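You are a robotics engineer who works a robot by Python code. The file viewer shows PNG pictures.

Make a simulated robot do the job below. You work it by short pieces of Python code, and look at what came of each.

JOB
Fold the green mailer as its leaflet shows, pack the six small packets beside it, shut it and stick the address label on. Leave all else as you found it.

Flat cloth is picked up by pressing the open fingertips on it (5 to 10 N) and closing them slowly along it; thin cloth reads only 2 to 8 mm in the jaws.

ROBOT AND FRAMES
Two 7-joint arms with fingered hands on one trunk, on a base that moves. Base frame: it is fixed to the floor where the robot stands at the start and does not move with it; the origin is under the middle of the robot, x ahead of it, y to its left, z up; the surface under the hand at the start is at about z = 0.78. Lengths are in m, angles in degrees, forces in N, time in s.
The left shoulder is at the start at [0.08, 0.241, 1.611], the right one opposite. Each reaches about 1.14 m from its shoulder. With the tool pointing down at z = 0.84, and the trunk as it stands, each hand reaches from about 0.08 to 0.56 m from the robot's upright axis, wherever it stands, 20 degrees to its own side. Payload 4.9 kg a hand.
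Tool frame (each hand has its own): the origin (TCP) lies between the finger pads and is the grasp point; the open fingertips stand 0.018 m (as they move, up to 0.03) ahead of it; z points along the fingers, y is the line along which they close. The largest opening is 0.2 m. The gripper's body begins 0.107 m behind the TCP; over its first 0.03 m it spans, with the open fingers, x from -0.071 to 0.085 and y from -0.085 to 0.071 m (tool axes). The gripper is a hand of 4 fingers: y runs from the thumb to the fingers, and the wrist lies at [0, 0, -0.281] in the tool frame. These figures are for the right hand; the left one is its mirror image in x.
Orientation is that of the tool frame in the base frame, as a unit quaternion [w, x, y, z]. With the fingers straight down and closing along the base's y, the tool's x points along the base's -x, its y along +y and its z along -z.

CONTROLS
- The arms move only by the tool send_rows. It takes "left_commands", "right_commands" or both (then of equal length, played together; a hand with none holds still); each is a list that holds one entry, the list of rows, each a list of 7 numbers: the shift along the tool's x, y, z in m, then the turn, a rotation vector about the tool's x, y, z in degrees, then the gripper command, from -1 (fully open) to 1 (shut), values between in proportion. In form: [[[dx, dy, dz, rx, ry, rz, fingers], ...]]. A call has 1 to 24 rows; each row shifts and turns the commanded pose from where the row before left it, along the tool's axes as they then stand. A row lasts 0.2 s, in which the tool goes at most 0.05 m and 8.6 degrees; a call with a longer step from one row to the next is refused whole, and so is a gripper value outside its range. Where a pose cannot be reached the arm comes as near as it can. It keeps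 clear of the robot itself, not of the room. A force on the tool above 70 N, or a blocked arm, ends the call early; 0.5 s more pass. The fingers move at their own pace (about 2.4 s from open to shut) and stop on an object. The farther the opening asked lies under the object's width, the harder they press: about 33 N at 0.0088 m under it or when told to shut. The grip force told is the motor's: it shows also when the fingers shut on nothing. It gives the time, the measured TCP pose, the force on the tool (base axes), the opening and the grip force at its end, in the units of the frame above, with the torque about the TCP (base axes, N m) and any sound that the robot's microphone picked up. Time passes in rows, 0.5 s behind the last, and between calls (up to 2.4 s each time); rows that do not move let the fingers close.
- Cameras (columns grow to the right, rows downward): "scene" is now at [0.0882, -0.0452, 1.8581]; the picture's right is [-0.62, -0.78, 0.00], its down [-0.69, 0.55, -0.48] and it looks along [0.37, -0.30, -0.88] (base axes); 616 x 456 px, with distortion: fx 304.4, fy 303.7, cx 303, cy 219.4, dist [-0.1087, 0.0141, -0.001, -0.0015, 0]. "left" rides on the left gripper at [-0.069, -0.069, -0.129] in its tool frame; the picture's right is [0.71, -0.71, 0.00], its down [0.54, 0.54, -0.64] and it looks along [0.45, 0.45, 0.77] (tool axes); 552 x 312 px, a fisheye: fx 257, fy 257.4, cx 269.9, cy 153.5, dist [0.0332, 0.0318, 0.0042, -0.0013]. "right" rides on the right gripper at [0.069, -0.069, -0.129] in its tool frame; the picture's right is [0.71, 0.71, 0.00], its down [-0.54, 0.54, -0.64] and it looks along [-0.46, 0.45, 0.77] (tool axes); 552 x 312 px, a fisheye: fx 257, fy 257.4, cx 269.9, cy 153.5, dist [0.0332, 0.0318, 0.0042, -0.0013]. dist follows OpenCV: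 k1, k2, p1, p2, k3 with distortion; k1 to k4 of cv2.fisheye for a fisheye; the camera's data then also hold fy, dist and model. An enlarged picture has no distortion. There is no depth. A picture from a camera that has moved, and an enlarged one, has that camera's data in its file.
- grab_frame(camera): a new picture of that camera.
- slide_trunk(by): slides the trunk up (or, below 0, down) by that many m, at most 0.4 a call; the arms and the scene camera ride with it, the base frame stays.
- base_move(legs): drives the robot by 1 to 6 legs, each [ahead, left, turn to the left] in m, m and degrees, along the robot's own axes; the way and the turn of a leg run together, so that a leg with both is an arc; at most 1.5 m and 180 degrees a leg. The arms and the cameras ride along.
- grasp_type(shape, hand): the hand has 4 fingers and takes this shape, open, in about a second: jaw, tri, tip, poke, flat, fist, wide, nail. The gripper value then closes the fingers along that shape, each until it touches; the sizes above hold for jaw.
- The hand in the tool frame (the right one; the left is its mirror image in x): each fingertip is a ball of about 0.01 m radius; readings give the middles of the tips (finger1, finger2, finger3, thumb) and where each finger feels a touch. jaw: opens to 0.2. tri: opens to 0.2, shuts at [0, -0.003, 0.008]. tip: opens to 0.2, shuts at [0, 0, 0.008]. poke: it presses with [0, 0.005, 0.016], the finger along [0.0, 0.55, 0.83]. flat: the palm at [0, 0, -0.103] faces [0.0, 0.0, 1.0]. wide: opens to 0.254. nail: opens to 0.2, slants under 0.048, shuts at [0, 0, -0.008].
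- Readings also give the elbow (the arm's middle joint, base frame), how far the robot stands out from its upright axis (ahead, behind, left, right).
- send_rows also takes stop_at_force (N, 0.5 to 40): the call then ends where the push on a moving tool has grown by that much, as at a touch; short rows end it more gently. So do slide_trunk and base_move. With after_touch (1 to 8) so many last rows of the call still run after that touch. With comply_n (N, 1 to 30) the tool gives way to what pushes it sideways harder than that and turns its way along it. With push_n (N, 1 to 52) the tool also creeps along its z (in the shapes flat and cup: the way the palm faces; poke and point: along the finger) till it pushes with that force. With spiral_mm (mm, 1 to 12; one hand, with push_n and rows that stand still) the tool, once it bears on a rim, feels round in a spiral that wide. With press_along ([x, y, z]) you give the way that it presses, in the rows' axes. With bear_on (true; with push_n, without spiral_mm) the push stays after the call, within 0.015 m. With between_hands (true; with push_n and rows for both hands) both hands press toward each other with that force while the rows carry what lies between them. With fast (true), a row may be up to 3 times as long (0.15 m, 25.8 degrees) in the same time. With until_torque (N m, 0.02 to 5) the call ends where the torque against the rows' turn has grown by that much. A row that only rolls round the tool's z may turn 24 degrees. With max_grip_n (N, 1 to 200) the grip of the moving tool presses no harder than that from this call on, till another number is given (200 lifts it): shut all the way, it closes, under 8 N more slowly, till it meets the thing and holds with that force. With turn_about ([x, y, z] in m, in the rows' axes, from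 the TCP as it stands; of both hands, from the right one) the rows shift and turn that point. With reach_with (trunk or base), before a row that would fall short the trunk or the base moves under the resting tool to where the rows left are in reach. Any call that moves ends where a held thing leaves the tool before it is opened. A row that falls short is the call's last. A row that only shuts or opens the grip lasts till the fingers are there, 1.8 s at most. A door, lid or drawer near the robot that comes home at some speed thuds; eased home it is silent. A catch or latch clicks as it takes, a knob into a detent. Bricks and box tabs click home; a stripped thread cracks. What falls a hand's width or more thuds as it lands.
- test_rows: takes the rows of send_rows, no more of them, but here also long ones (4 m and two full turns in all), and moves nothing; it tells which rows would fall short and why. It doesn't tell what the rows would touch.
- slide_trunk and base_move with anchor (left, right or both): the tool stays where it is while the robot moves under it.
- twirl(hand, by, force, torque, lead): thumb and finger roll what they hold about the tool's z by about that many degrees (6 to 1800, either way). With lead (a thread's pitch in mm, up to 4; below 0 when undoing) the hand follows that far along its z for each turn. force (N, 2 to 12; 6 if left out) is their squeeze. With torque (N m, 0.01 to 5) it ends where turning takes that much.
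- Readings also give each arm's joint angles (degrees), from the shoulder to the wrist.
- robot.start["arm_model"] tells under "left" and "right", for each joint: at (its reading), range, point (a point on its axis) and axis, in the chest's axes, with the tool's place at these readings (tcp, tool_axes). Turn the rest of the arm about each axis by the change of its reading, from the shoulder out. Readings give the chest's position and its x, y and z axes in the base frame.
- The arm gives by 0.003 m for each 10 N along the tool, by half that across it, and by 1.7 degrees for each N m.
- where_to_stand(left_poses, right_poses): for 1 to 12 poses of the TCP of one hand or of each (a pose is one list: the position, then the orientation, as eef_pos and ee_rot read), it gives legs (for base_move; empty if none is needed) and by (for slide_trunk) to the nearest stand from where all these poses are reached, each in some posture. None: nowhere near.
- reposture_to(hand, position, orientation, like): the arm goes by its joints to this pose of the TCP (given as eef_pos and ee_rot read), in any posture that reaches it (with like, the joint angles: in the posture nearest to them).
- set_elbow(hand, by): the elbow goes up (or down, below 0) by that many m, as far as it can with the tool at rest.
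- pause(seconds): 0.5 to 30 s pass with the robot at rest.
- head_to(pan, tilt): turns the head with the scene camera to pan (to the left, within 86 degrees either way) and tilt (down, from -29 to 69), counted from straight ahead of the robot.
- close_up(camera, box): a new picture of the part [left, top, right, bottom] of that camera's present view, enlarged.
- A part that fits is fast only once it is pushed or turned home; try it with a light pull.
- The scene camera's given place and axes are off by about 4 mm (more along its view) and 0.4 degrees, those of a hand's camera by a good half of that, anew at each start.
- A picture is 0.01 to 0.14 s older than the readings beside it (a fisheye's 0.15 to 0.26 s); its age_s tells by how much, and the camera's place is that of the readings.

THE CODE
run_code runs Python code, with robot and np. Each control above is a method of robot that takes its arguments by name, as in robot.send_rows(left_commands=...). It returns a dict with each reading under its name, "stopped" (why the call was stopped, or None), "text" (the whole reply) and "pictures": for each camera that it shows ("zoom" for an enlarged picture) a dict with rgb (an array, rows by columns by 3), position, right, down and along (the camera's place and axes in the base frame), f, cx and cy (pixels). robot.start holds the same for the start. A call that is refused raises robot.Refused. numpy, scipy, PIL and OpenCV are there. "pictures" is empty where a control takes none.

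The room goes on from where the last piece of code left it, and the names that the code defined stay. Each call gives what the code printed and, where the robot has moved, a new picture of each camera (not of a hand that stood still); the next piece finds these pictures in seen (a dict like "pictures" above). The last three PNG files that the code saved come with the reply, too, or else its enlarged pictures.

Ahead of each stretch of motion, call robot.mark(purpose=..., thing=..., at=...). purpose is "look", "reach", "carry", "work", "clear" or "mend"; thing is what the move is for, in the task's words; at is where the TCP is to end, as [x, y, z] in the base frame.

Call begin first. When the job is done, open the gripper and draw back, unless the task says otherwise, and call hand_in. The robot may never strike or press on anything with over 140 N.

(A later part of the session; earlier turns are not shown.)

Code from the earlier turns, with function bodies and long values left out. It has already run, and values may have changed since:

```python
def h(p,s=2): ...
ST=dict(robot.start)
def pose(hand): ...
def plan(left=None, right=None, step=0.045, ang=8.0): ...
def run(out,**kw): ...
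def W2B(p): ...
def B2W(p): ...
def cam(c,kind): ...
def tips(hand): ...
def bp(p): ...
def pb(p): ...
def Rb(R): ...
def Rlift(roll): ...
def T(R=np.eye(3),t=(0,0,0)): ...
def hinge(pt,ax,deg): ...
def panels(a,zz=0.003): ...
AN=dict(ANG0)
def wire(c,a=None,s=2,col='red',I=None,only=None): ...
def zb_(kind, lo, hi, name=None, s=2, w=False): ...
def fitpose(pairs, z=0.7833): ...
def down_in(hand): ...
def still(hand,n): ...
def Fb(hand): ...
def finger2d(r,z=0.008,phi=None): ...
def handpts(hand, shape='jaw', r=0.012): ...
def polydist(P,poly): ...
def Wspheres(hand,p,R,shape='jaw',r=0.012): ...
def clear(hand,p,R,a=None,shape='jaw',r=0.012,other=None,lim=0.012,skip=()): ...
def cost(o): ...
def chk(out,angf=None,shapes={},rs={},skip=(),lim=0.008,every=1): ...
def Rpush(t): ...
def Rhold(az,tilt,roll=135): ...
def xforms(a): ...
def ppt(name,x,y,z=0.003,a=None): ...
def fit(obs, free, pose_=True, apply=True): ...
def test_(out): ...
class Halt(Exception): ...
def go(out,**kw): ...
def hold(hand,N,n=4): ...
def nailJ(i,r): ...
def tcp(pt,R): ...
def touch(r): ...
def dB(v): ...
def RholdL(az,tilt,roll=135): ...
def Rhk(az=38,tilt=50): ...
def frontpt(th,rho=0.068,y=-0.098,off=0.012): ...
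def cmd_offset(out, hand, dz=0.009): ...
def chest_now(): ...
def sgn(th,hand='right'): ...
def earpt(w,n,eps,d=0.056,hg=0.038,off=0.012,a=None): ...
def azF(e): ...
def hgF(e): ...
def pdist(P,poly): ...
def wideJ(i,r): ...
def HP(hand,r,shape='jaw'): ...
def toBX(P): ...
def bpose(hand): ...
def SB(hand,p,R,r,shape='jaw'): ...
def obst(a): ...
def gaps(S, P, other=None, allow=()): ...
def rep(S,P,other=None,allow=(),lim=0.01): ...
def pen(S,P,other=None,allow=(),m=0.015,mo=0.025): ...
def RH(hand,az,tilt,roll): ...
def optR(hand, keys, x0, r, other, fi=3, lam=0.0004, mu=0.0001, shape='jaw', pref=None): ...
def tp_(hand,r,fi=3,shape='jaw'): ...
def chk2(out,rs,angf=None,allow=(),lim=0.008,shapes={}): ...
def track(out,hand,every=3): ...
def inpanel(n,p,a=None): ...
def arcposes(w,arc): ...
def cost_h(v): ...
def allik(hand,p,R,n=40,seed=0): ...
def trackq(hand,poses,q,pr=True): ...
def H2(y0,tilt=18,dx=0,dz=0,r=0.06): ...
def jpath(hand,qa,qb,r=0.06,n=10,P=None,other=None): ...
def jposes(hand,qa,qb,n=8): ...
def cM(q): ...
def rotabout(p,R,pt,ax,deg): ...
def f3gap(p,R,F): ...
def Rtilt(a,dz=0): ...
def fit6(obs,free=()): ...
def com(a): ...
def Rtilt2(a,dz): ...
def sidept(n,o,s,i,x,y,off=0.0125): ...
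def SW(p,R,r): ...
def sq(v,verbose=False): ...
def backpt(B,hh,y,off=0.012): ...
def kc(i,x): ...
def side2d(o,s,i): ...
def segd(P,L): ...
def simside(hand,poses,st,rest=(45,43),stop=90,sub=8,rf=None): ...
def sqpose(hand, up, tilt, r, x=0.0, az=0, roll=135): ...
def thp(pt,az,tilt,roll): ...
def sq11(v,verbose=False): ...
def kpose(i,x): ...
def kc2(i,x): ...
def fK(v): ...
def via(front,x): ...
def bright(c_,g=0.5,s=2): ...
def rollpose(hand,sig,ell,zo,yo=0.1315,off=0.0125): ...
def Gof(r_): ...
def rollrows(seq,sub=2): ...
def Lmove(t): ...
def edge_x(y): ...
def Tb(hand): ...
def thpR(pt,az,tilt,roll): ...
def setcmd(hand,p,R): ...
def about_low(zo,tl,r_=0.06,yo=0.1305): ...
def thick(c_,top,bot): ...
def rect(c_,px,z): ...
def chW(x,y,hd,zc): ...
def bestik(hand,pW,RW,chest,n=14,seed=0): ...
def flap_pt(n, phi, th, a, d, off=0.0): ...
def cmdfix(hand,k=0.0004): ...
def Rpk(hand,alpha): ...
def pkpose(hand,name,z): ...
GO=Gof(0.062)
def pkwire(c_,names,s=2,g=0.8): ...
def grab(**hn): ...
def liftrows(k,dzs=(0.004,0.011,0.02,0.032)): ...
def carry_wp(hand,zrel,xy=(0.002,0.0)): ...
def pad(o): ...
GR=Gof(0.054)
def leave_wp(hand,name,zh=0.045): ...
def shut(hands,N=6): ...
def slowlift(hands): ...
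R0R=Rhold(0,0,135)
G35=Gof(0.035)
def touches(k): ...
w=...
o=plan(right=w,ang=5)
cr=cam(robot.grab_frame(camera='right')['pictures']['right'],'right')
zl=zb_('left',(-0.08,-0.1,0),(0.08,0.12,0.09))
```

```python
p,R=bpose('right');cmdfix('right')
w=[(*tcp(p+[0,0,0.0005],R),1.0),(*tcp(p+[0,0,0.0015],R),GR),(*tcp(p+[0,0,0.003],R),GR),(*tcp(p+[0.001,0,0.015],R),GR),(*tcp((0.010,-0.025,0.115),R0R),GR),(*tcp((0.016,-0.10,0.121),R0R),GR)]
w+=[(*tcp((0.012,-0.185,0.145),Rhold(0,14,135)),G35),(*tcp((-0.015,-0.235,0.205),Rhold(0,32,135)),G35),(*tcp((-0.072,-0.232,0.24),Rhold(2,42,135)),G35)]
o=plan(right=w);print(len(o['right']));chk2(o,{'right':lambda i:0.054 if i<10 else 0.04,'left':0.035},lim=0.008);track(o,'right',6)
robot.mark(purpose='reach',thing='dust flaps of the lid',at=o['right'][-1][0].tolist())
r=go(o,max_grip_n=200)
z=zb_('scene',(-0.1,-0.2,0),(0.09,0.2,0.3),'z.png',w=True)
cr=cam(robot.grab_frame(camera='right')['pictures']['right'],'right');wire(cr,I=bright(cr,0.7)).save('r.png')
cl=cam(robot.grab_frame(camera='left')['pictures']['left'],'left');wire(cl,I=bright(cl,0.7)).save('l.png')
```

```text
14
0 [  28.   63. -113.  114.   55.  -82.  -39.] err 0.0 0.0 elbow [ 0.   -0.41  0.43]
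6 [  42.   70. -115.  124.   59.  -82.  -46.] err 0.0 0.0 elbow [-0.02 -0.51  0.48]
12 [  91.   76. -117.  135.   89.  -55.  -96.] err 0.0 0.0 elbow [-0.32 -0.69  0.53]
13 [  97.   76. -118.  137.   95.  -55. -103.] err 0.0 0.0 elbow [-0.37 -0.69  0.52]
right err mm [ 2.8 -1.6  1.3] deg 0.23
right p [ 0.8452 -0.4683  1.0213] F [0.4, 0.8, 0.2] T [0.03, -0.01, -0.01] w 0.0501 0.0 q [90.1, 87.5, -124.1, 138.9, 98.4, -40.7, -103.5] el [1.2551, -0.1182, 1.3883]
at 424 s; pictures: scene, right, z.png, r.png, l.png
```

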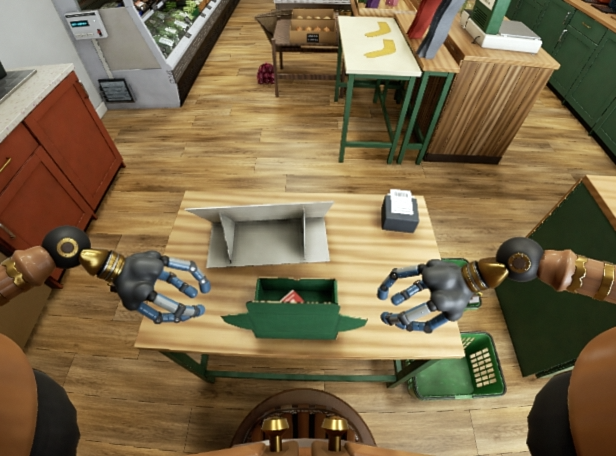

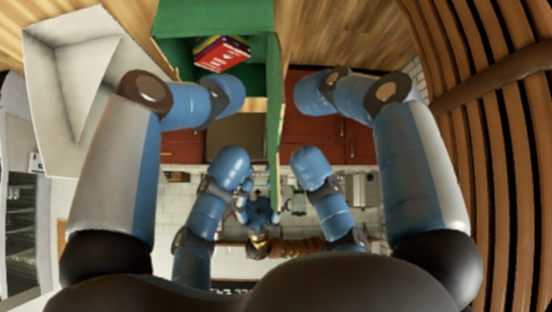

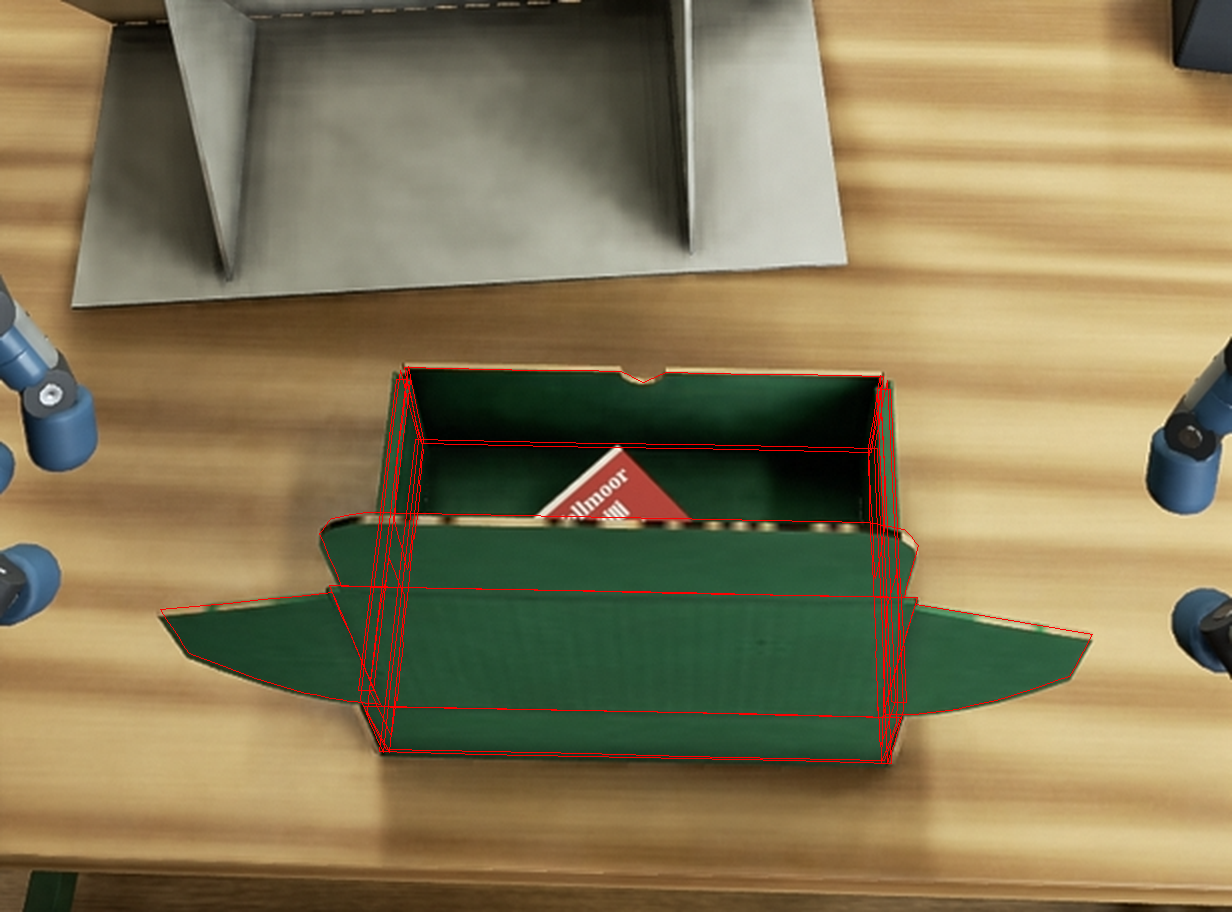

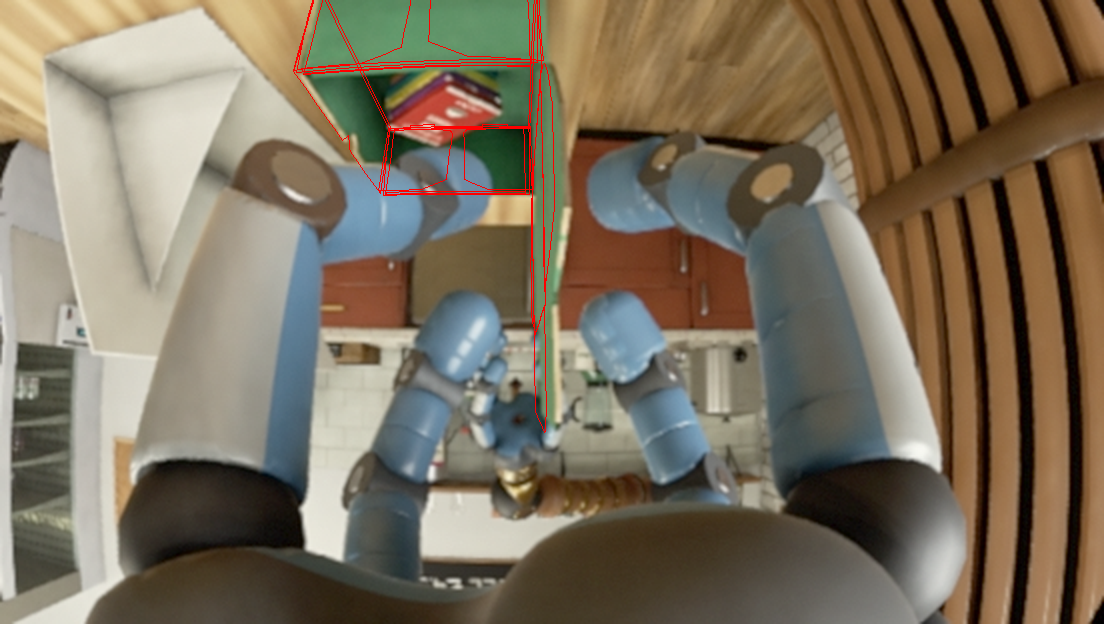

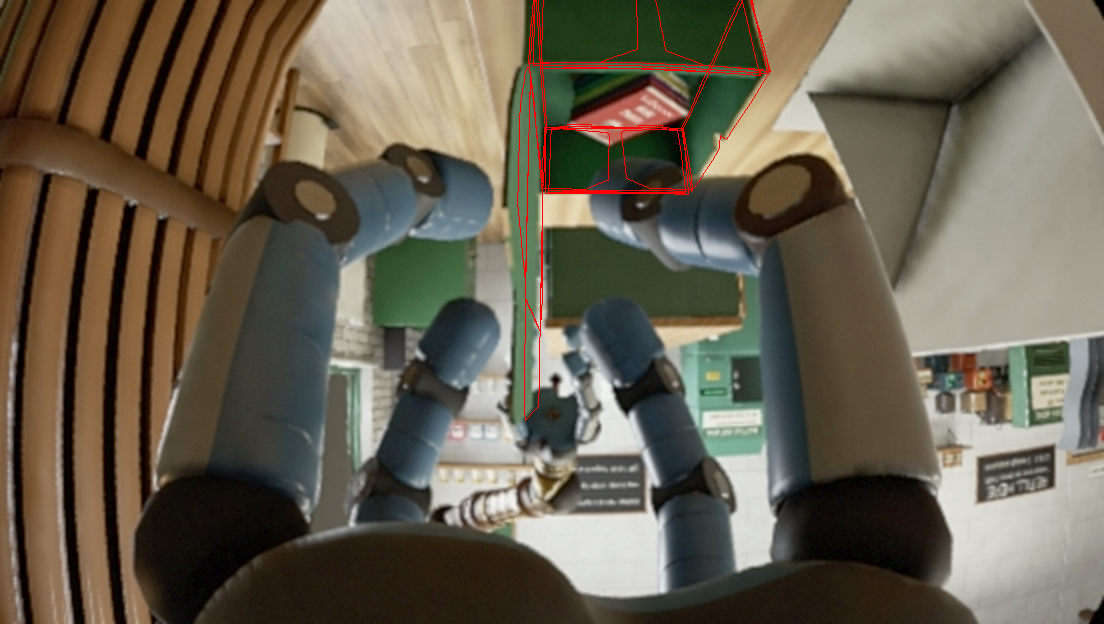

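```python
ch=chest_now();AN.update(oR=90,sR=90,iR=90,eBR=90)
TH0=AN['lid']+AN['B']-90;print(TH0,AN)
SD={'left':'L','right':'R'};AP,DP=0.094,0.054
def both_A(phi,th): A=dict(AN);A['lid']=th+90-A['B'];A['dL']=A['dR']=phi;return A
def pinchD(k,az,phi,back=0.0):
    P_,A=flap_pt(SD[k],phi,TH0,AP,DP);R=RH(k,az,42,135);return P_+[-0.001,0,0]-R[:,2]*(0.007+back),R
D1=[(8,4),(18,14),(30,28),(42,43),(52,56),(62,69),(70,80)]
def pushD(k,az,tl,r_,phi,th,a,d):
    P_,A=flap_pt(SD[k],phi,th,a,d,0.0105);R=RH(k,az,tl,135);return P_-R@tp_(k,r_,1),R,r_
for k in('left','right'):
    p,R=pinchD(k,70,80);f2=p+R@tp_(k,0.017,1);print(k,'f2 in flap',inpanel('d'+SD[k],f2,both_A(80,TH0)))
D2=[(70,42,0.025,84,TH0,0.102,0.0445),(68,42,0.035,88,TH0,0.102,0.0435),(55,42,0.035,93,TH0,0.102,0.040),(40,43,0.035,97,TH0,0.102,0.037),(24,44,0.035,99,1,0.102,0.034),(8,45,0.035,99,4,0.102,0.031)]
D3=[(8,45,0.035,99,th,0.102,0.031) for th in(12,20,28,36,44,50)]
alw=[(n,i) for n in('dL','dR') for i in range(4)]
ps={k:[] for k in SD}
for az,phi in[(0,0)]+D1:
    S={k:SB(k,*pinchD(k,az,phi),0.017) for k in SD}
    for k in SD: ps[k].append(tcp(*pinchD(k,az,phi)))
    print(az,phi,[rep(S[k],obst(both_A(phi,TH0)),S['left' if k=='right' else 'right'],alw,0.03) for k in SD])
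for x in D2+D3:
    S={k:SB(k,*pushD(k,*x)) for k in SD}
    for k in SD: ps[k].append(tcp(*pushD(k,*x)[:2]))
    print(x[:5],[rep(S[k],obst(both_A(x[3],x[4])),S['left' if k=='right' else 'right'],[('dL',1),('dR',1)],0.02) for k in SD][1:],S['right'][[15,33,51,69],:3].round(3).tolist())
for k in SD: Q=trackq(k,ps[k][::2],np.array(ST[k+'_joint angles'],float))
```

```text
-0.8945631096750901 {'F': 86.83999641233932, 'B': 87, 'eFL': 90, 'eFR': 90, 'eBL': 90, 'eBR': 90, 'oL': 90, 'oR': 90, 'sL': 90, 'sR': 90, 'iL': 90, 'iR': 90, 'lid': 2.1054368903249117, 'dL': 0.456946463521088, 'dR': -1.1045451030343336, 'tuck': 0}
left f2 in flap [-0.2575  0.1493 -0.0088]
right f2 in flap [-0.2575 -0.1493 -0.0088]
0 0 [{'dL': (8, 'f3')}, {'dR': (8, 'f3')}]
8 4 [{'dL': (8, 'f3')}, {'dR': (8, 'f3')}]
18 14 [{'dL': (8, 'f3')}, {'dR': (8, 'f3')}]
30 28 [{'dL': (8, 'f3')}, {'dR': (8, 'f3')}]
42 43 [{'dL': (8, 'f3')}, {'dR': (8, 'f3')}]
52 56 [{'dL': (8, 'f3')}, {'dR': (8, 'f3')}]
62 69 [{'dL': (8, 'f2')}, {'dR': (8, 'f2')}]
70 80 [{'lid': (30, 'f2'), 'dL': (8, 'f2')}, {'lid': (30, 'f2'), 'dR': (8, 'f2')}]
(70, 42, 0.025, 84, -0.8945631096750901) [{'dR': (4, 'f1')}] [[-0.015, -0.132, 0.159], [-0.04, -0.123, 0.183], [-0.028, -0.09, 0.183], [-0.003, -0.099, 0.159]]
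(68, 42, 0.035, 88, -0.8945631096750901) [{'dR': (8, 'f2')}] [[-0.006, -0.133, 0.149], [-0.04, -0.12, 0.183], [-0.022, -0.074, 0.183], [0.013, -0.088, 0.149]]
(55, 42, 0.035, 93, -0.8945631096750901) [{'dR': (10, 'f2')}] [[-0.013, -0.137, 0.149], [-0.043, -0.116, 0.183], [-0.014, -0.076, 0.183], [0.016, -0.097, 0.149]]
(40, 43, 0.035, 97, -0.8945631096750901) [{'dR': (6, 'f3')}] [[-0.022, -0.141, 0.149], [-0.045, -0.114, 0.182], [-0.007, -0.082, 0.182], [0.016, -0.11, 0.149]]
(24, 44, 0.035, 99, 1) [{'dR': (0, 'f3')}] [[-0.03, -0.145, 0.147], [-0.045, -0.113, 0.181], [0.001, -0.093, 0.181], [0.015, -0.125, 0.147]]
(8, 45, 0.035, 99, 4) [{'lid': (13, 'f2'), 'tuck': (18, 'f2'), 'dR': (3, 'f3')}] [[-0.037, -0.148, 0.144], [-0.042, -0.113, 0.179], [0.007, -0.106, 0.179], [0.012, -0.141, 0.144]]
(8, 45, 0.035, 99, 12) [{'lid': (11, 'f2'), 'tuck': (17, 'f2'), 'dR': (2, 'f3')}] [[-0.024, -0.148, 0.138], [-0.029, -0.113, 0.173], [0.02, -0.106, 0.173], [0.025, -0.141, 0.138]]
(8, 45, 0.035, 99, 20) [{'lid': (10, 'f2'), 'tuck': (18, 'f2'), 'dR': (1, 'f3')}] [[-0.012, -0.148, 0.13], [-0.016, -0.113, 0.165], [0.033, -0.106, 0.165], [0.037, -0.141, 0.13]]
(8, 45, 0.035, 99, 28) [{'lid': (9, 'f2'), 'dR': (1, 'f3')}] [[-0.0, -0.148, 0.12], [-0.005, -0.113, 0.155], [0.044, -0.106, 0.155], [0.049, -0.141, 0.12]]
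(8, 45, 0.035, 99, 36) [{'lid': (8, 'f2'), 'dR': (4, 'f3')}] [[0.009, -0.148, 0.108], [0.004, -0.113, 0.143], [0.053, -0.106, 0.143], [0.058, -0.141, 0.108]]
(8, 45, 0.035, 99, 44) [{'lid': (8, 'f2'), 'eFR': (19, 'th'), 'oR': (14, 'th'), 'sR': (14, 'th'), 'iR': (20, 'th'), 'dR': (6, 'f3')}] [[0.017, -0.148, 0.096], [0.012, -0.113, 0.131], [0.061, -0.106, 0.131], [0.066, -0.141, 0.096]]
(8, 45, 0.035, 99, 50) [{'F': (15, 'th'), 'lid': (8, 'f2'), 'eFR': (14, 'th'), 'oR': (10, 'th'), 'sR': (10, 'th'), 'iR': (16, 'th'), 'dR': (7, 'f2')}] [[0.022, -0.148, 0.086], [0.017, -0.113, 0.121], [0.066, -0.106, 0.121], [0.071, -0.141, 0.086]]
[  96.   69. -125.  134.   85.  -54. -102.] 0.0 0.0 el [-0.38  0.63  0.47]
[  85.   69. -119.  126.   96.  -64. -117.] 0.0 0.0 el [-0.31  0.62  0.47]
[  69.   69. -113.  116.  104.  -76. -133.] 0.0 0.0 el [-0.19  0.59  0.48]
[  55.   70. -110.  108.  106.  -85. -145.] 0.0 0.0 el [-0.11  0.54  0.48]
[  48.   70. -108.  104.  107.  -88. -150.] 0.0 0.0 el [-0.07  0.51  0.48]
[  55.   68. -109.  106.  106.  -81. -141.] 0.0 0.0 el [-0.11  0.53  0.47]
[  72.   66. -113.  116.  101.  -66. -121.] 0.0 0.0 el [-0.22  0.59  0.45]
[  81.   64. -117.  120.   95.  -58. -111.] 0.0 0.0 el [-0.28  0.6   0.44]
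[  78.   62. -115.  115.   96.  -58. -113.] 0.0 0.0 el [-0.26  0.59  0.43]
[  76.   61. -115.  110.   96.  -58. -116.] 0.0 0.0 el [-0.25  0.58  0.41]
[  86.   76. -131.  137.   78.  -40.  -89.] 0.0 0.0 el [-0.29 -0.69  0.52]
[  78.   75. -124.  129.   95.  -51. -110.] 0.0 0.0 el [-0.23 -0.67  0.51]
[  64.   73. -116.  118.  106.  -66. -129.] 0.0 0.0 el [-0.13 -0.62  0.51]
[  51.   73. -113.  110.  110.  -76. -142.] 0.0 0.0 el [-0.06 -0.56  0.51]
[  44.   73. -111.  105.  111.  -80. -147.] 0.0 0.0 el [-0.02 -0.53  0.51]
[  51.   72. -112.  108.  109.  -73. -138.] 0.0 0.0 el [-0.06 -0.56  0.5 ]
[  67.   70. -117.  118.  102.  -56. -117.] 0.0 0.0 el [-0.16 -0.63  0.49]
[  75.   69. -121.  122.   94.  -47. -104.] 0.0 0.0 el [-0.21 -0.65  0.47]
[  73.   67. -120.  117.   95.  -47. -107.] 0.0 0.0 el [-0.2  -0.64  0.46]
[  71.   65. -120.  113.   97.  -48. -110.] 0.0 0.0 el [-0.19 -0.63  0.45]
at 424 s; pictures: none, as the robot has not moved
```

```python
DP=0.057
o=plan(**{k:[(*tcp(*pinchD(k,0,0,0.045)),G35,0.025),(*tcp(*pinchD(k,0,0,0.0)),G35,0.018)] for k in SD})
chk2(o,{'left':0.035,'right':0.035},lim=0.008)
robot.mark(purpose='reach',thing='dust flaps of the lid',at=o['right'][-1][0].tolist())
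r=go(o)
for k in SD: print(k,[inpanel('d'+SD[k],t).round(4).tolist() for t in pb(tips(k))])
r=run({k:[(*pose(k),1.0)]*2 for k in SD},max_grip_n=200)
for k in SD: print(k,[inpanel('d'+SD[k],t).round(4).tolist() for t in pb(tips(k))],Fb(k))
z=zb_('scene',(-0.1,-0.2,0),(0.09,0.2,0.3),'z.png',w=True)
```

```text
left err mm [-1.4 -0.5  1.1] deg 0.41
right err mm [-3.5 -0.7 -0.4] deg 0.29
left p [ 0.6951 -0.8413  0.9602] F [-0.7, 0.1, 0.6] T [0.03, -0.01, -0.01] w 0.0501 0.0 q [95.9, 70.9, -125.3, 134.2, 86.5, -52.7, -103.3] el [0.7932, -1.3798, 1.2641]
right p [ 0.8255 -0.5297  0.9587] F [0.6, 0.2, -0.4] T [0.02, 0.01, 0.0] w 0.0501 0.2 q [83.4, 78.9, -131.9, 137.5, 77.5, -36.3, -86.1] el [1.2065, -0.1182, 1.3171]
left [[-0.2344, 0.1825, -0.0223], [-0.267, 0.1468, -0.0224], [-0.2676, 0.1458, 0.0263], [-0.2329, 0.1836, 0.0257]]
right [[-0.232, -0.181, -0.02], [-0.2655, -0.1441, -0.0199], [-0.2647, -0.1436, 0.0288], [-0.2321, -0.1807, 0.0303]]
left err mm [-1.   2.6  0.6] deg 0.0
right err mm [-0.3 -0.8 -0.2] deg 0.0
left p [ 0.6941 -0.8387  0.9608] F [1.3, 2.6, -0.2] T [0.01, -0.02, 0.02] w 0.0083 32.5 q [95.9, 70.9, -125.3, 134.3, 86.4, -52.7, -103.2] el [0.7932, -1.3798, 1.2641]
right p [ 0.8252 -0.5305  0.9585] F [-1.0, -1.8, 0.8] T [0.05, 0.01, -0.02] w 0.0031 32.9 q [83.4, 78.8, -132.0, 137.6, 77.2, -36.3, -85.8] el [1.2055, -0.1178, 1.3178]
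  > left_touch: [[-0.0057, -0.0016, 0.0073], [0.0009, 0.0066, 0.0069], [0.006, 0.0019, 0.0068], [-0.0017, -0.0059, 0.0062]]
  > right_touch: [[0.0071, 0.0002, 0.007], [-0.0012, 0.0077, 0.007], [-0.0049, 0.0019, 0.0082], [0.0012, -0.0036, 0.0075]]
left [[-0.2475, 0.1678, -0.0042], [-0.2565, 0.1588, -0.0057], [-0.2557, 0.1585, 0.0116], [-0.2465, 0.1699, 0.0111]] [-0.1795 -2.9013 -0.2   ]
right [[-0.2458, -0.1672, -0.005], [-0.2555, -0.1551, -0.0052], [-0.2536, -0.1553, 0.0113], [-0.2448, -0.167, 0.0111]] [0.2163 2.0477 0.8   ]
at 429 s; pictures: scene, right, left, z.png
```

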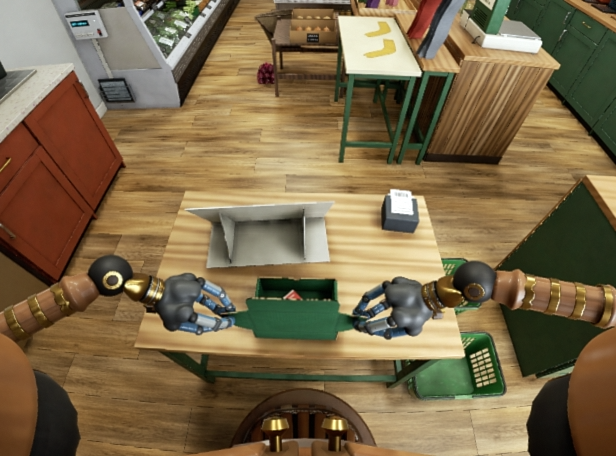

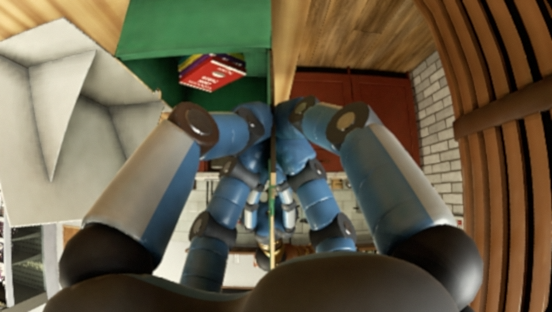

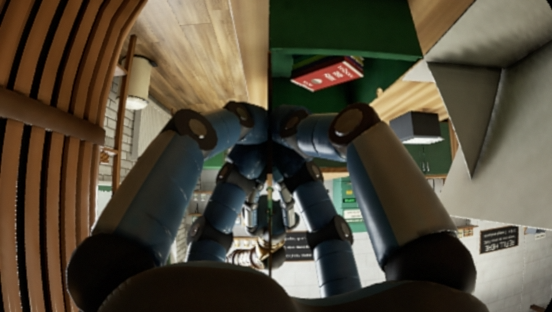

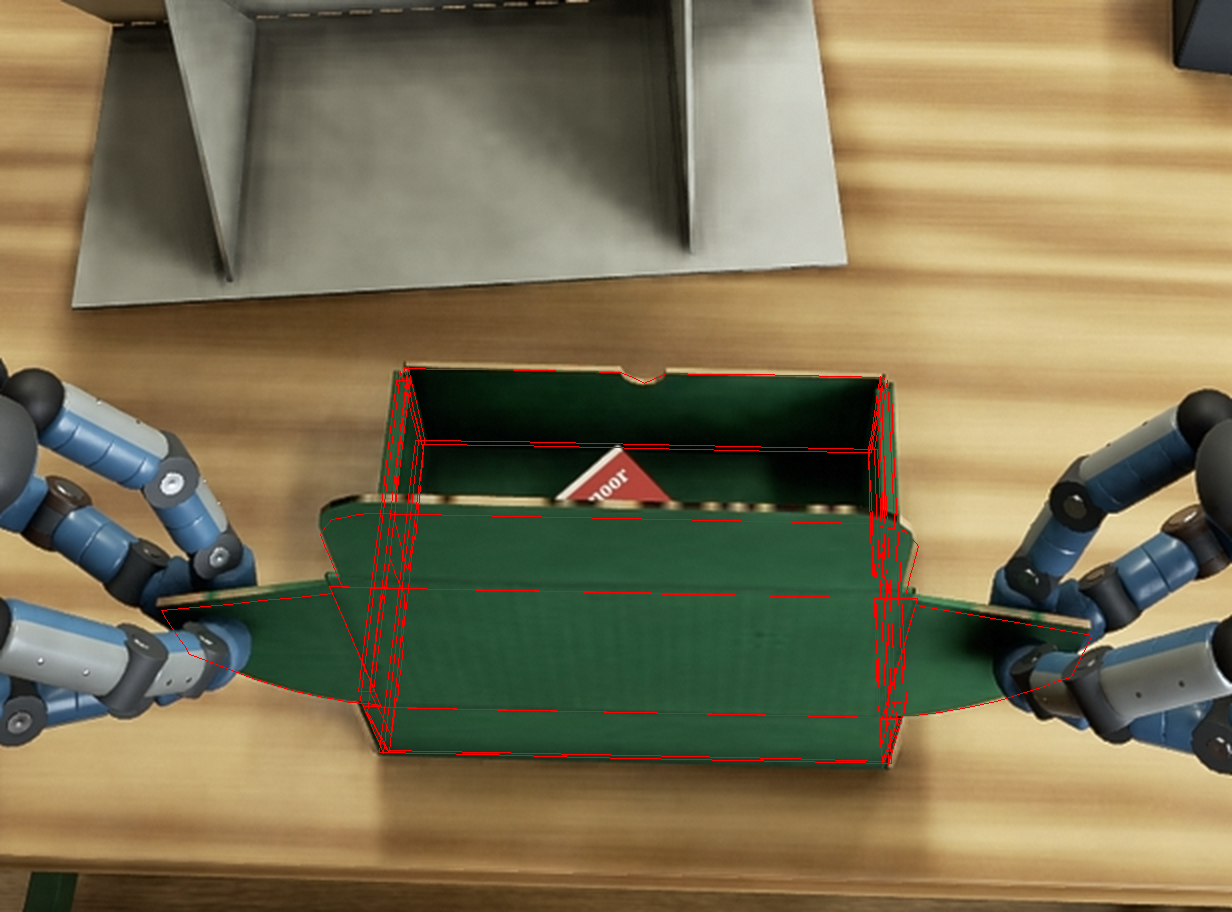

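```python
AP,DP=0.095,0.055
def pinchD(k,az,phi,back=0.0):
    P_,A=flap_pt(SD[k],phi,TH0,AP,DP);R=RH(k,az,42,135);return P_-R[:,2]*(0.007+back),R
o=plan(**{k:[(*tcp(*pinchD(k,az,phi)),1.0) for az,phi in D1] for k in SD},step=0.009,ang=6.5);print(len(o['left']))
robot.mark(purpose='work',thing='dust flaps of the lid',at=o['right'][-1][0].tolist())
r=go(o,stop_at_force=20)
AN.update(dL=80,dR=80)
for k in SD: print(k,[inpanel('d'+SD[k],t).round(4).tolist() for t in pb(tips(k))],Fb(k),Tb(k))
z=zb_('scene',(-0.1,-0.2,0),(0.09,0.2,0.3),'z.png',w=True)
cr=cam(robot.grab_frame(camera='right')['pictures']['right'],'right');wire(cr,I=bright(cr,0.7)).save('r.png')
cl=cam(robot.grab_frame(camera='left')['pictures']['left'],'left');wire(cl,I=bright(cl,0.7)).save('l.png')
```

```text
14
left err mm [ 0.7 -4.  -0.2] deg 0.5
right err mm [1.5 3.5 0.4] deg 0.42
left p [ 0.6622 -0.775   0.9607] F [-2.2, -4.3, 0.1] T [-0.01, 0.08, -0.2] w 0.0082 33.2 q [50.3, 72.0, -110.3, 107.4, 107.6, -86.3, -149.6] el [0.5497, -1.1585, 1.2788]
right p [ 0.756  -0.5488  0.9613] F [2.2, 3.5, -0.8] T [0.02, -0.01, 0.2] w 0.0037 32.6 q [44.0, 78.4, -115.1, 107.7, 114.0, -75.2, -148.1] el [0.9084, -0.1646, 1.3214]
  > left_touch: [[-0.0064, -0.0007, 0.0065], [0.0002, 0.0065, 0.0071], [0.0051, 0.0009, 0.0058], [-0.0016, -0.0059, 0.0055]]
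  > right_touch: [[0.0074, 0.0004, 0.0082], [-0.0016, 0.0084, 0.0075], [-0.0043, 0.002, 0.0071], [0.0021, -0.0043, 0.0069]]
left [[-0.2454, 0.1655, -0.0105], [-0.2556, 0.1552, -0.0107], [-0.2568, 0.1577, 0.0053], [-0.2455, 0.1684, 0.0045]] [0.3429 4.8179 0.1   ] [ 0.0405 -0.0697 -0.2   ]
right [[-0.2475, -0.1667, -0.0125], [-0.2561, -0.1566, -0.011], [-0.2561, -0.159, 0.0047], [-0.2468, -0.1695, 0.0034]] [-0.6558 -4.0817 -0.8   ] [-0.0223  0.0014  0.2   ]
at 433 s; pictures: scene, right, left, z.png, r.png, l.png
```

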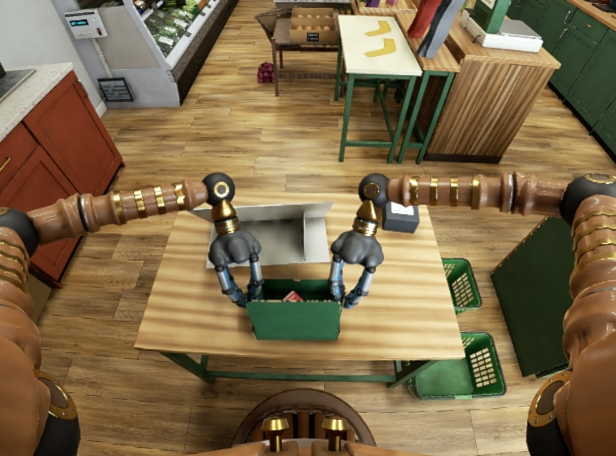

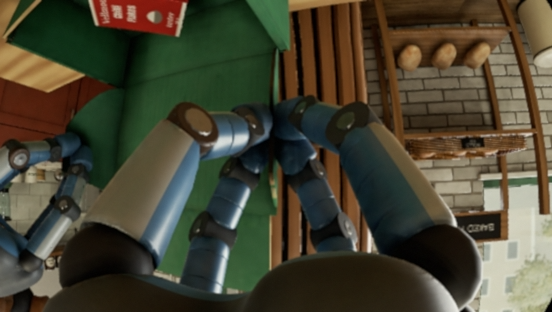

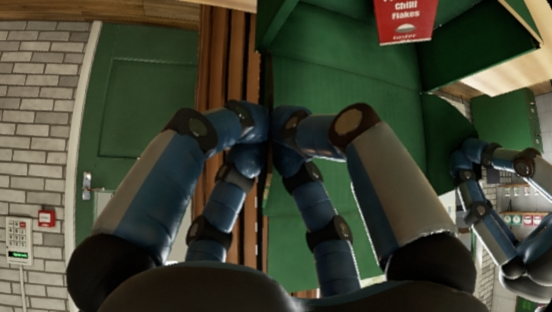

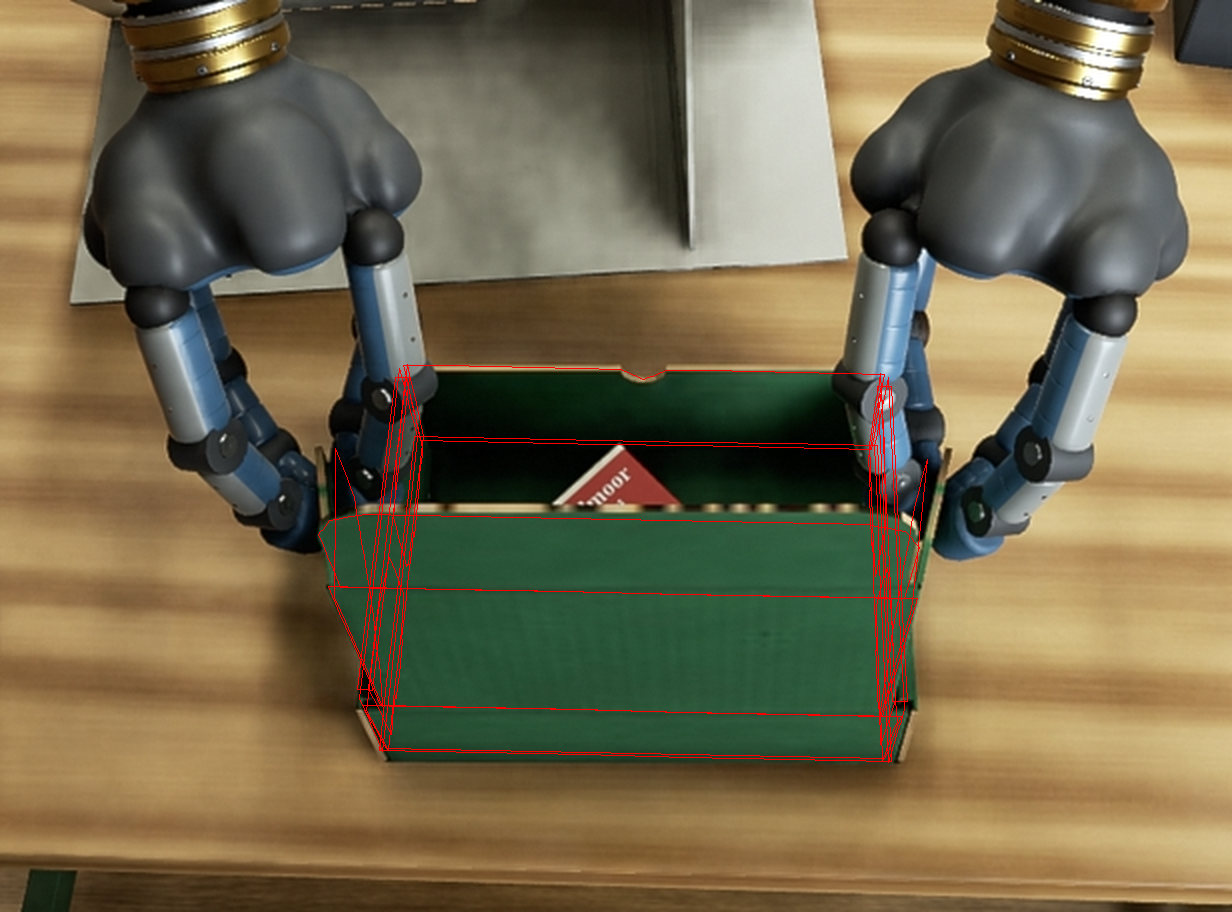

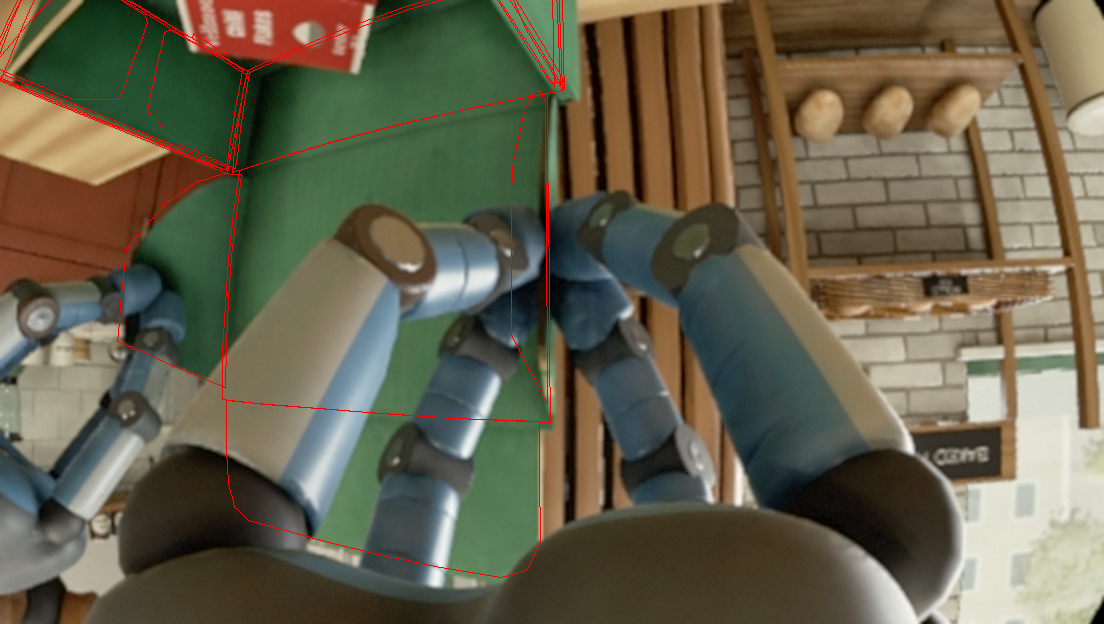

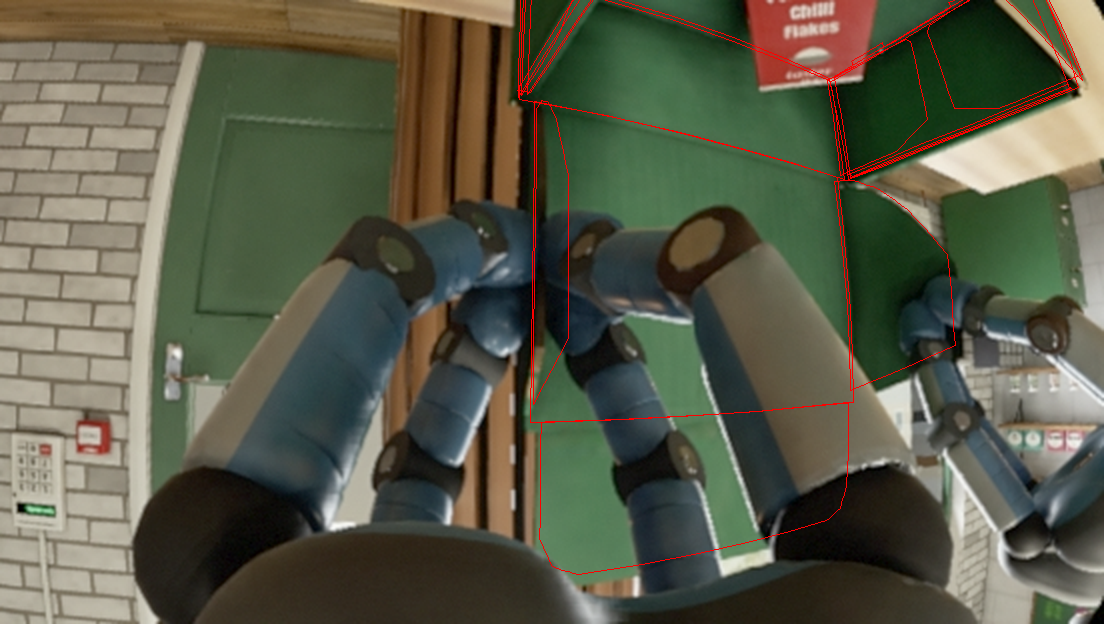

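```python
for k in SD: setcmd(k,*o[k][-1][:2])
def pushD(k,az,tl,r_,phi,th,a,d):
    P_,A=flap_pt(SD[k],phi,th,a,d,0.011);R=RH(k,az,tl,135);return P_-R@tp_(k,r_,1),R,r_
D2=[(70,42,0.014,79,TH0,0.100,0.048),(70,42,0.022,81,TH0,0.100,0.048),(70,42,0.031,83,TH0,0.100,0.048),(68,42,0.04,86,TH0,0.100,0.0475),(61,42,0.04,90,TH0,0.1,0.046),(53,42,0.04,93,TH0,0.1,0.044),(45,42,0.04,96,TH0,0.1,0.042),(37,43,0.04,98,0,0.1,0.0405),(29,43,0.04,99,1,0.1,0.039),(21,44,0.04,99,2.5,0.1,0.0375),(13,45,0.04,99,4,0.1,0.036),(6,45,0.04,99,6,0.1,0.035)]
G40=Gof(0.04)
o={k:[(*tcp(*pushD(k,*x)[:2]),G40) for x in D2] for k in SD}
chk2(o,{k:(lambda i:D2[i][2]) for k in SD},angf=lambda i:both_A(D2[i][3],D2[i][4]),allow=[('dL',1),('dR',1)],lim=0.008)
r=go(o)
AN.update(both_A(99,6))
for k in SD: print(k,[inpanel('d'+SD[k],t).round(4).tolist() for t in pb(tips(k))],Fb(k),Tb(k))
z=zb_('scene',(-0.1,-0.2,0),(0.09,0.2,0.3),'z.png',w=True)
cr=cam(robot.grab_frame(camera='right')['pictures']['right'],'right');wire(cr,I=bright(cr,0.7)).save('r.png')
cl=cam(robot.grab_frame(camera='left')['pictures']['left'],'left');wire(cl,I=bright(cl,0.7)).save('l.png')
```

```text
0 [('left', {'dL': (-7, 'th')}), ('right', {'dR': (-7, 'th')})]
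1 [('left', {'dL': (3, 'f1')}), ('right', {'dR': (3, 'f1')})]
2 [('left', {'dL': (8, 'f2')}), ('right', {'dR': (8, 'f2')})]
3 [('left', {'dL': (8, 'f2')}), ('right', {'dR': (8, 'f2')})]
left err mm [-0.1 -2.5 -0.6] deg 0.23
right err mm [-0.1  2.8  2.8] deg 0.31
left p [ 0.6362 -0.7811  0.9406] F [-0.4, -0.9, -0.1] T [0.06, -0.04, -0.08] w 0.0585 0.0 q [81.8, 67.0, -119.2, 121.2, 95.8, -53.8, -110.6] el [0.7056, -1.3235, 1.2411]
right p [ 0.7423 -0.5261  0.944 ] F [1.0, 1.9, 0.9] T [-0.05, 0.02, 0.09] w 0.0602 0.1 q [70.9, 77.4, -126.4, 123.8, 97.8, -35.2, -103.4] el [1.1085, -0.11, 1.3102]
  > left_touch: [-, [0.0068, 0.0452, 0.0138], -, -]
  > right_touch: [-, [-0.0057, 0.0473, 0.0147], -, -]
left [[-0.2159, 0.1433, -0.052], [-0.2563, 0.1445, -0.0125], [-0.2608, 0.1976, -0.0144], [-0.2221, 0.1996, -0.0551]] [ 0.0161  0.9848 -0.1   ] [-0.0709  0.0133 -0.08  ]
right [[-0.2203, -0.1453, -0.0521], [-0.2595, -0.1425, -0.0116], [-0.2646, -0.1996, -0.0149], [-0.2253, -0.2015, -0.056]] [-0.1772 -2.1398  0.9   ] [0.0538 0.0011 0.09  ]
at 436 s; pictures: scene, right, left, z.png, r.png, l.png
```

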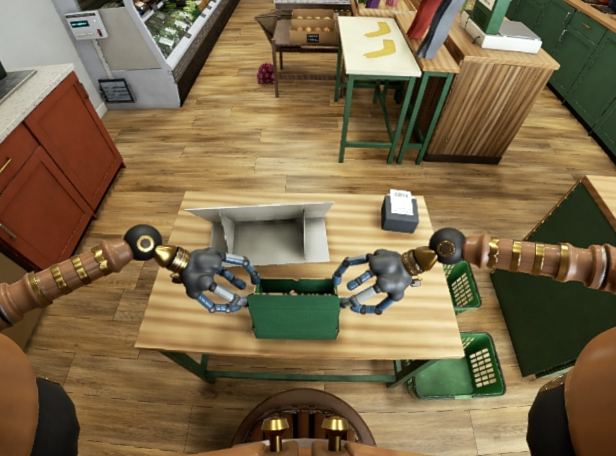

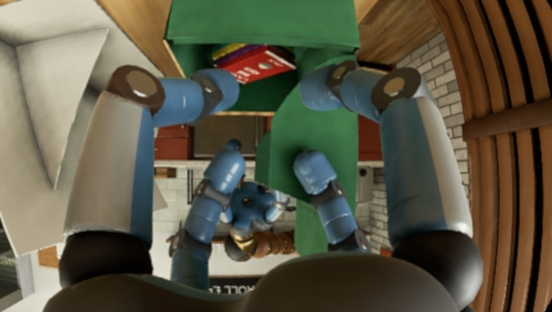

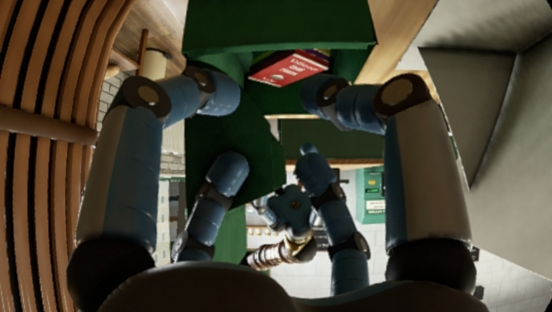

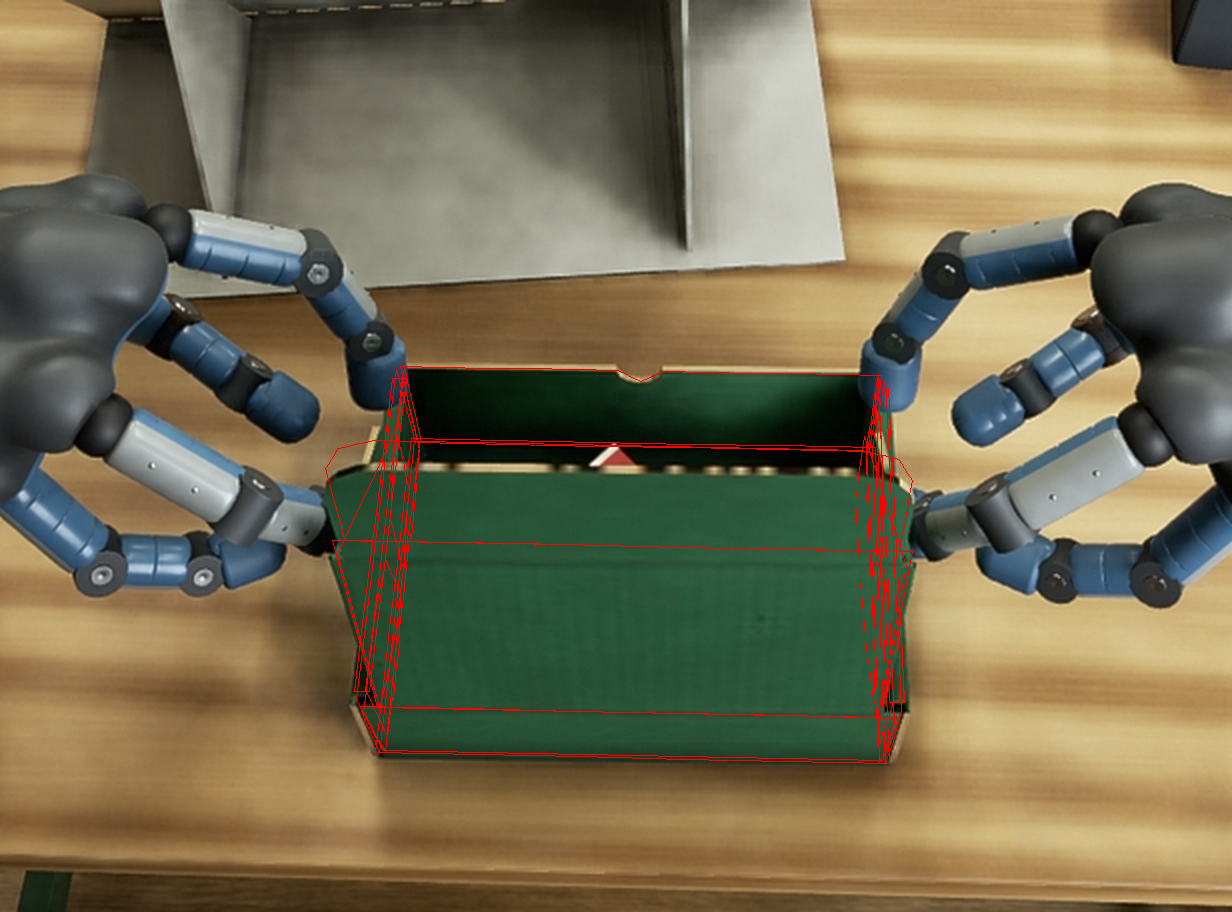

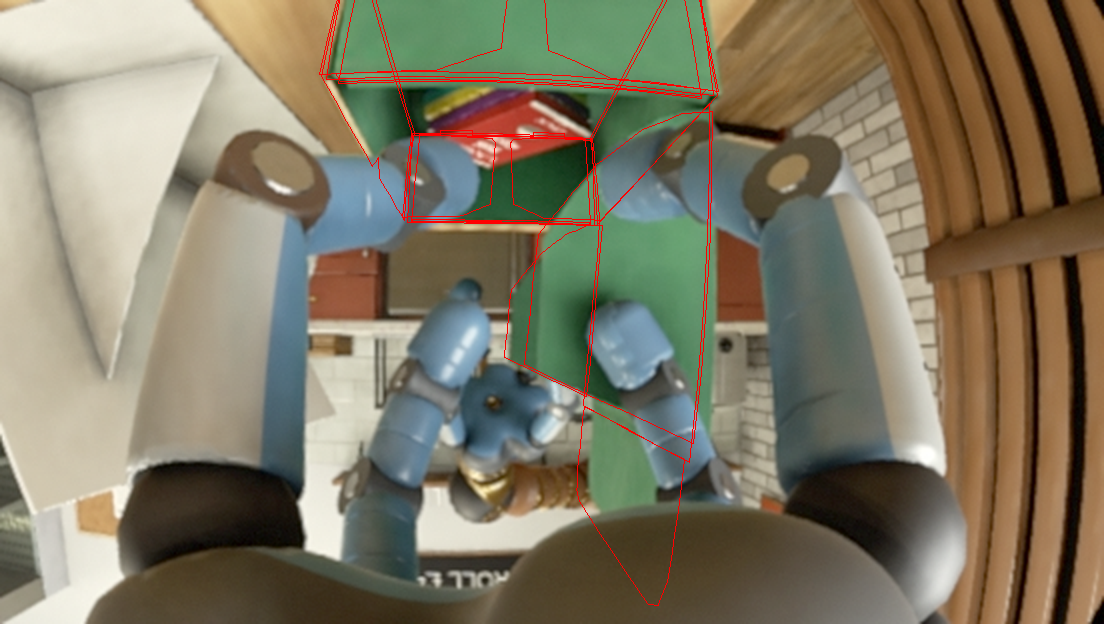

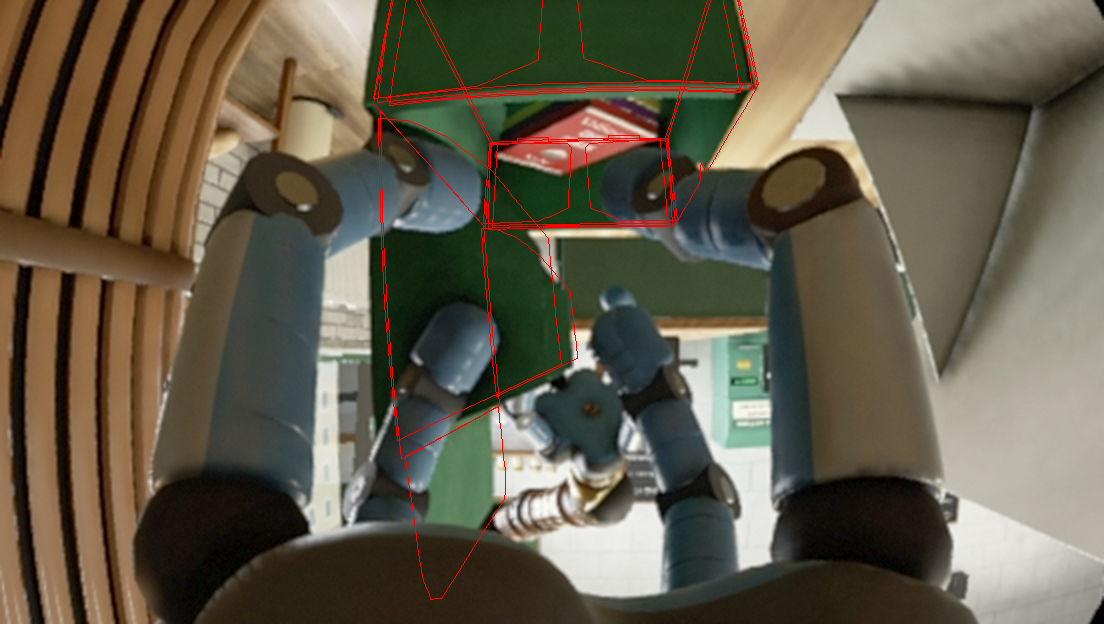

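```python
obs=[(z,h((377,755)),'base',(-0.0775,0.1185,0)),(z,h((891,765)),'base',(-0.0775,-0.1185,0)),(z,h((881,374)),'F',(0.155,-0.1155,0.0015)),(z,h((401,366)),'F',(0.155,0.1155,0.0015)),
(z,h((329,556)),'lid',(-0.3055,0.1077,0.0015)),(z,h((914,564)),'lid',(-0.3055,-0.1077,0.0015)),(z,h((375,427)),'dL',(-0.2733,0.177,0.0015)),(z,h((884,433)),'dR',(-0.2733,-0.177,0.0015)),
(cr,h((537,369)),'dR',(-0.2733,-0.177,0.0015)),(cl,h((556,369)),'dL',(-0.2733,0.177,0.0015))]
fit(obs,['F','lid','dR','dL'])
for k in SD: print(k,inpanel('d'+SD[k],pb(tips(k))[1]).round(4),pb(tips(k))[1])
z2=zb_('scene',(-0.1,0.06,0.07),(0.0,0.14,0.2),'z.png',w=False)
z3=zb_('scene',(-0.1,-0.14,0.07),(0.0,-0.06,0.2),'r.png',w=False)
```

```text
pose [-0.0005  0.0083 -2.0749] {'F': 87.7, 'lid': 7.5, 'dR': 93.7, 'dL': 93.2} res mm [0.3 0.7 0.4 0.2 1.  0.2 1.  2.3 2.4 0.6]
left [-0.2552  0.1483 -0.009 ] [-0.0328  0.116   0.1756]
right [-0.2585 -0.1459 -0.0083] [-0.035  -0.115   0.1791]
at 436 s; pictures: z.png, r.png
```

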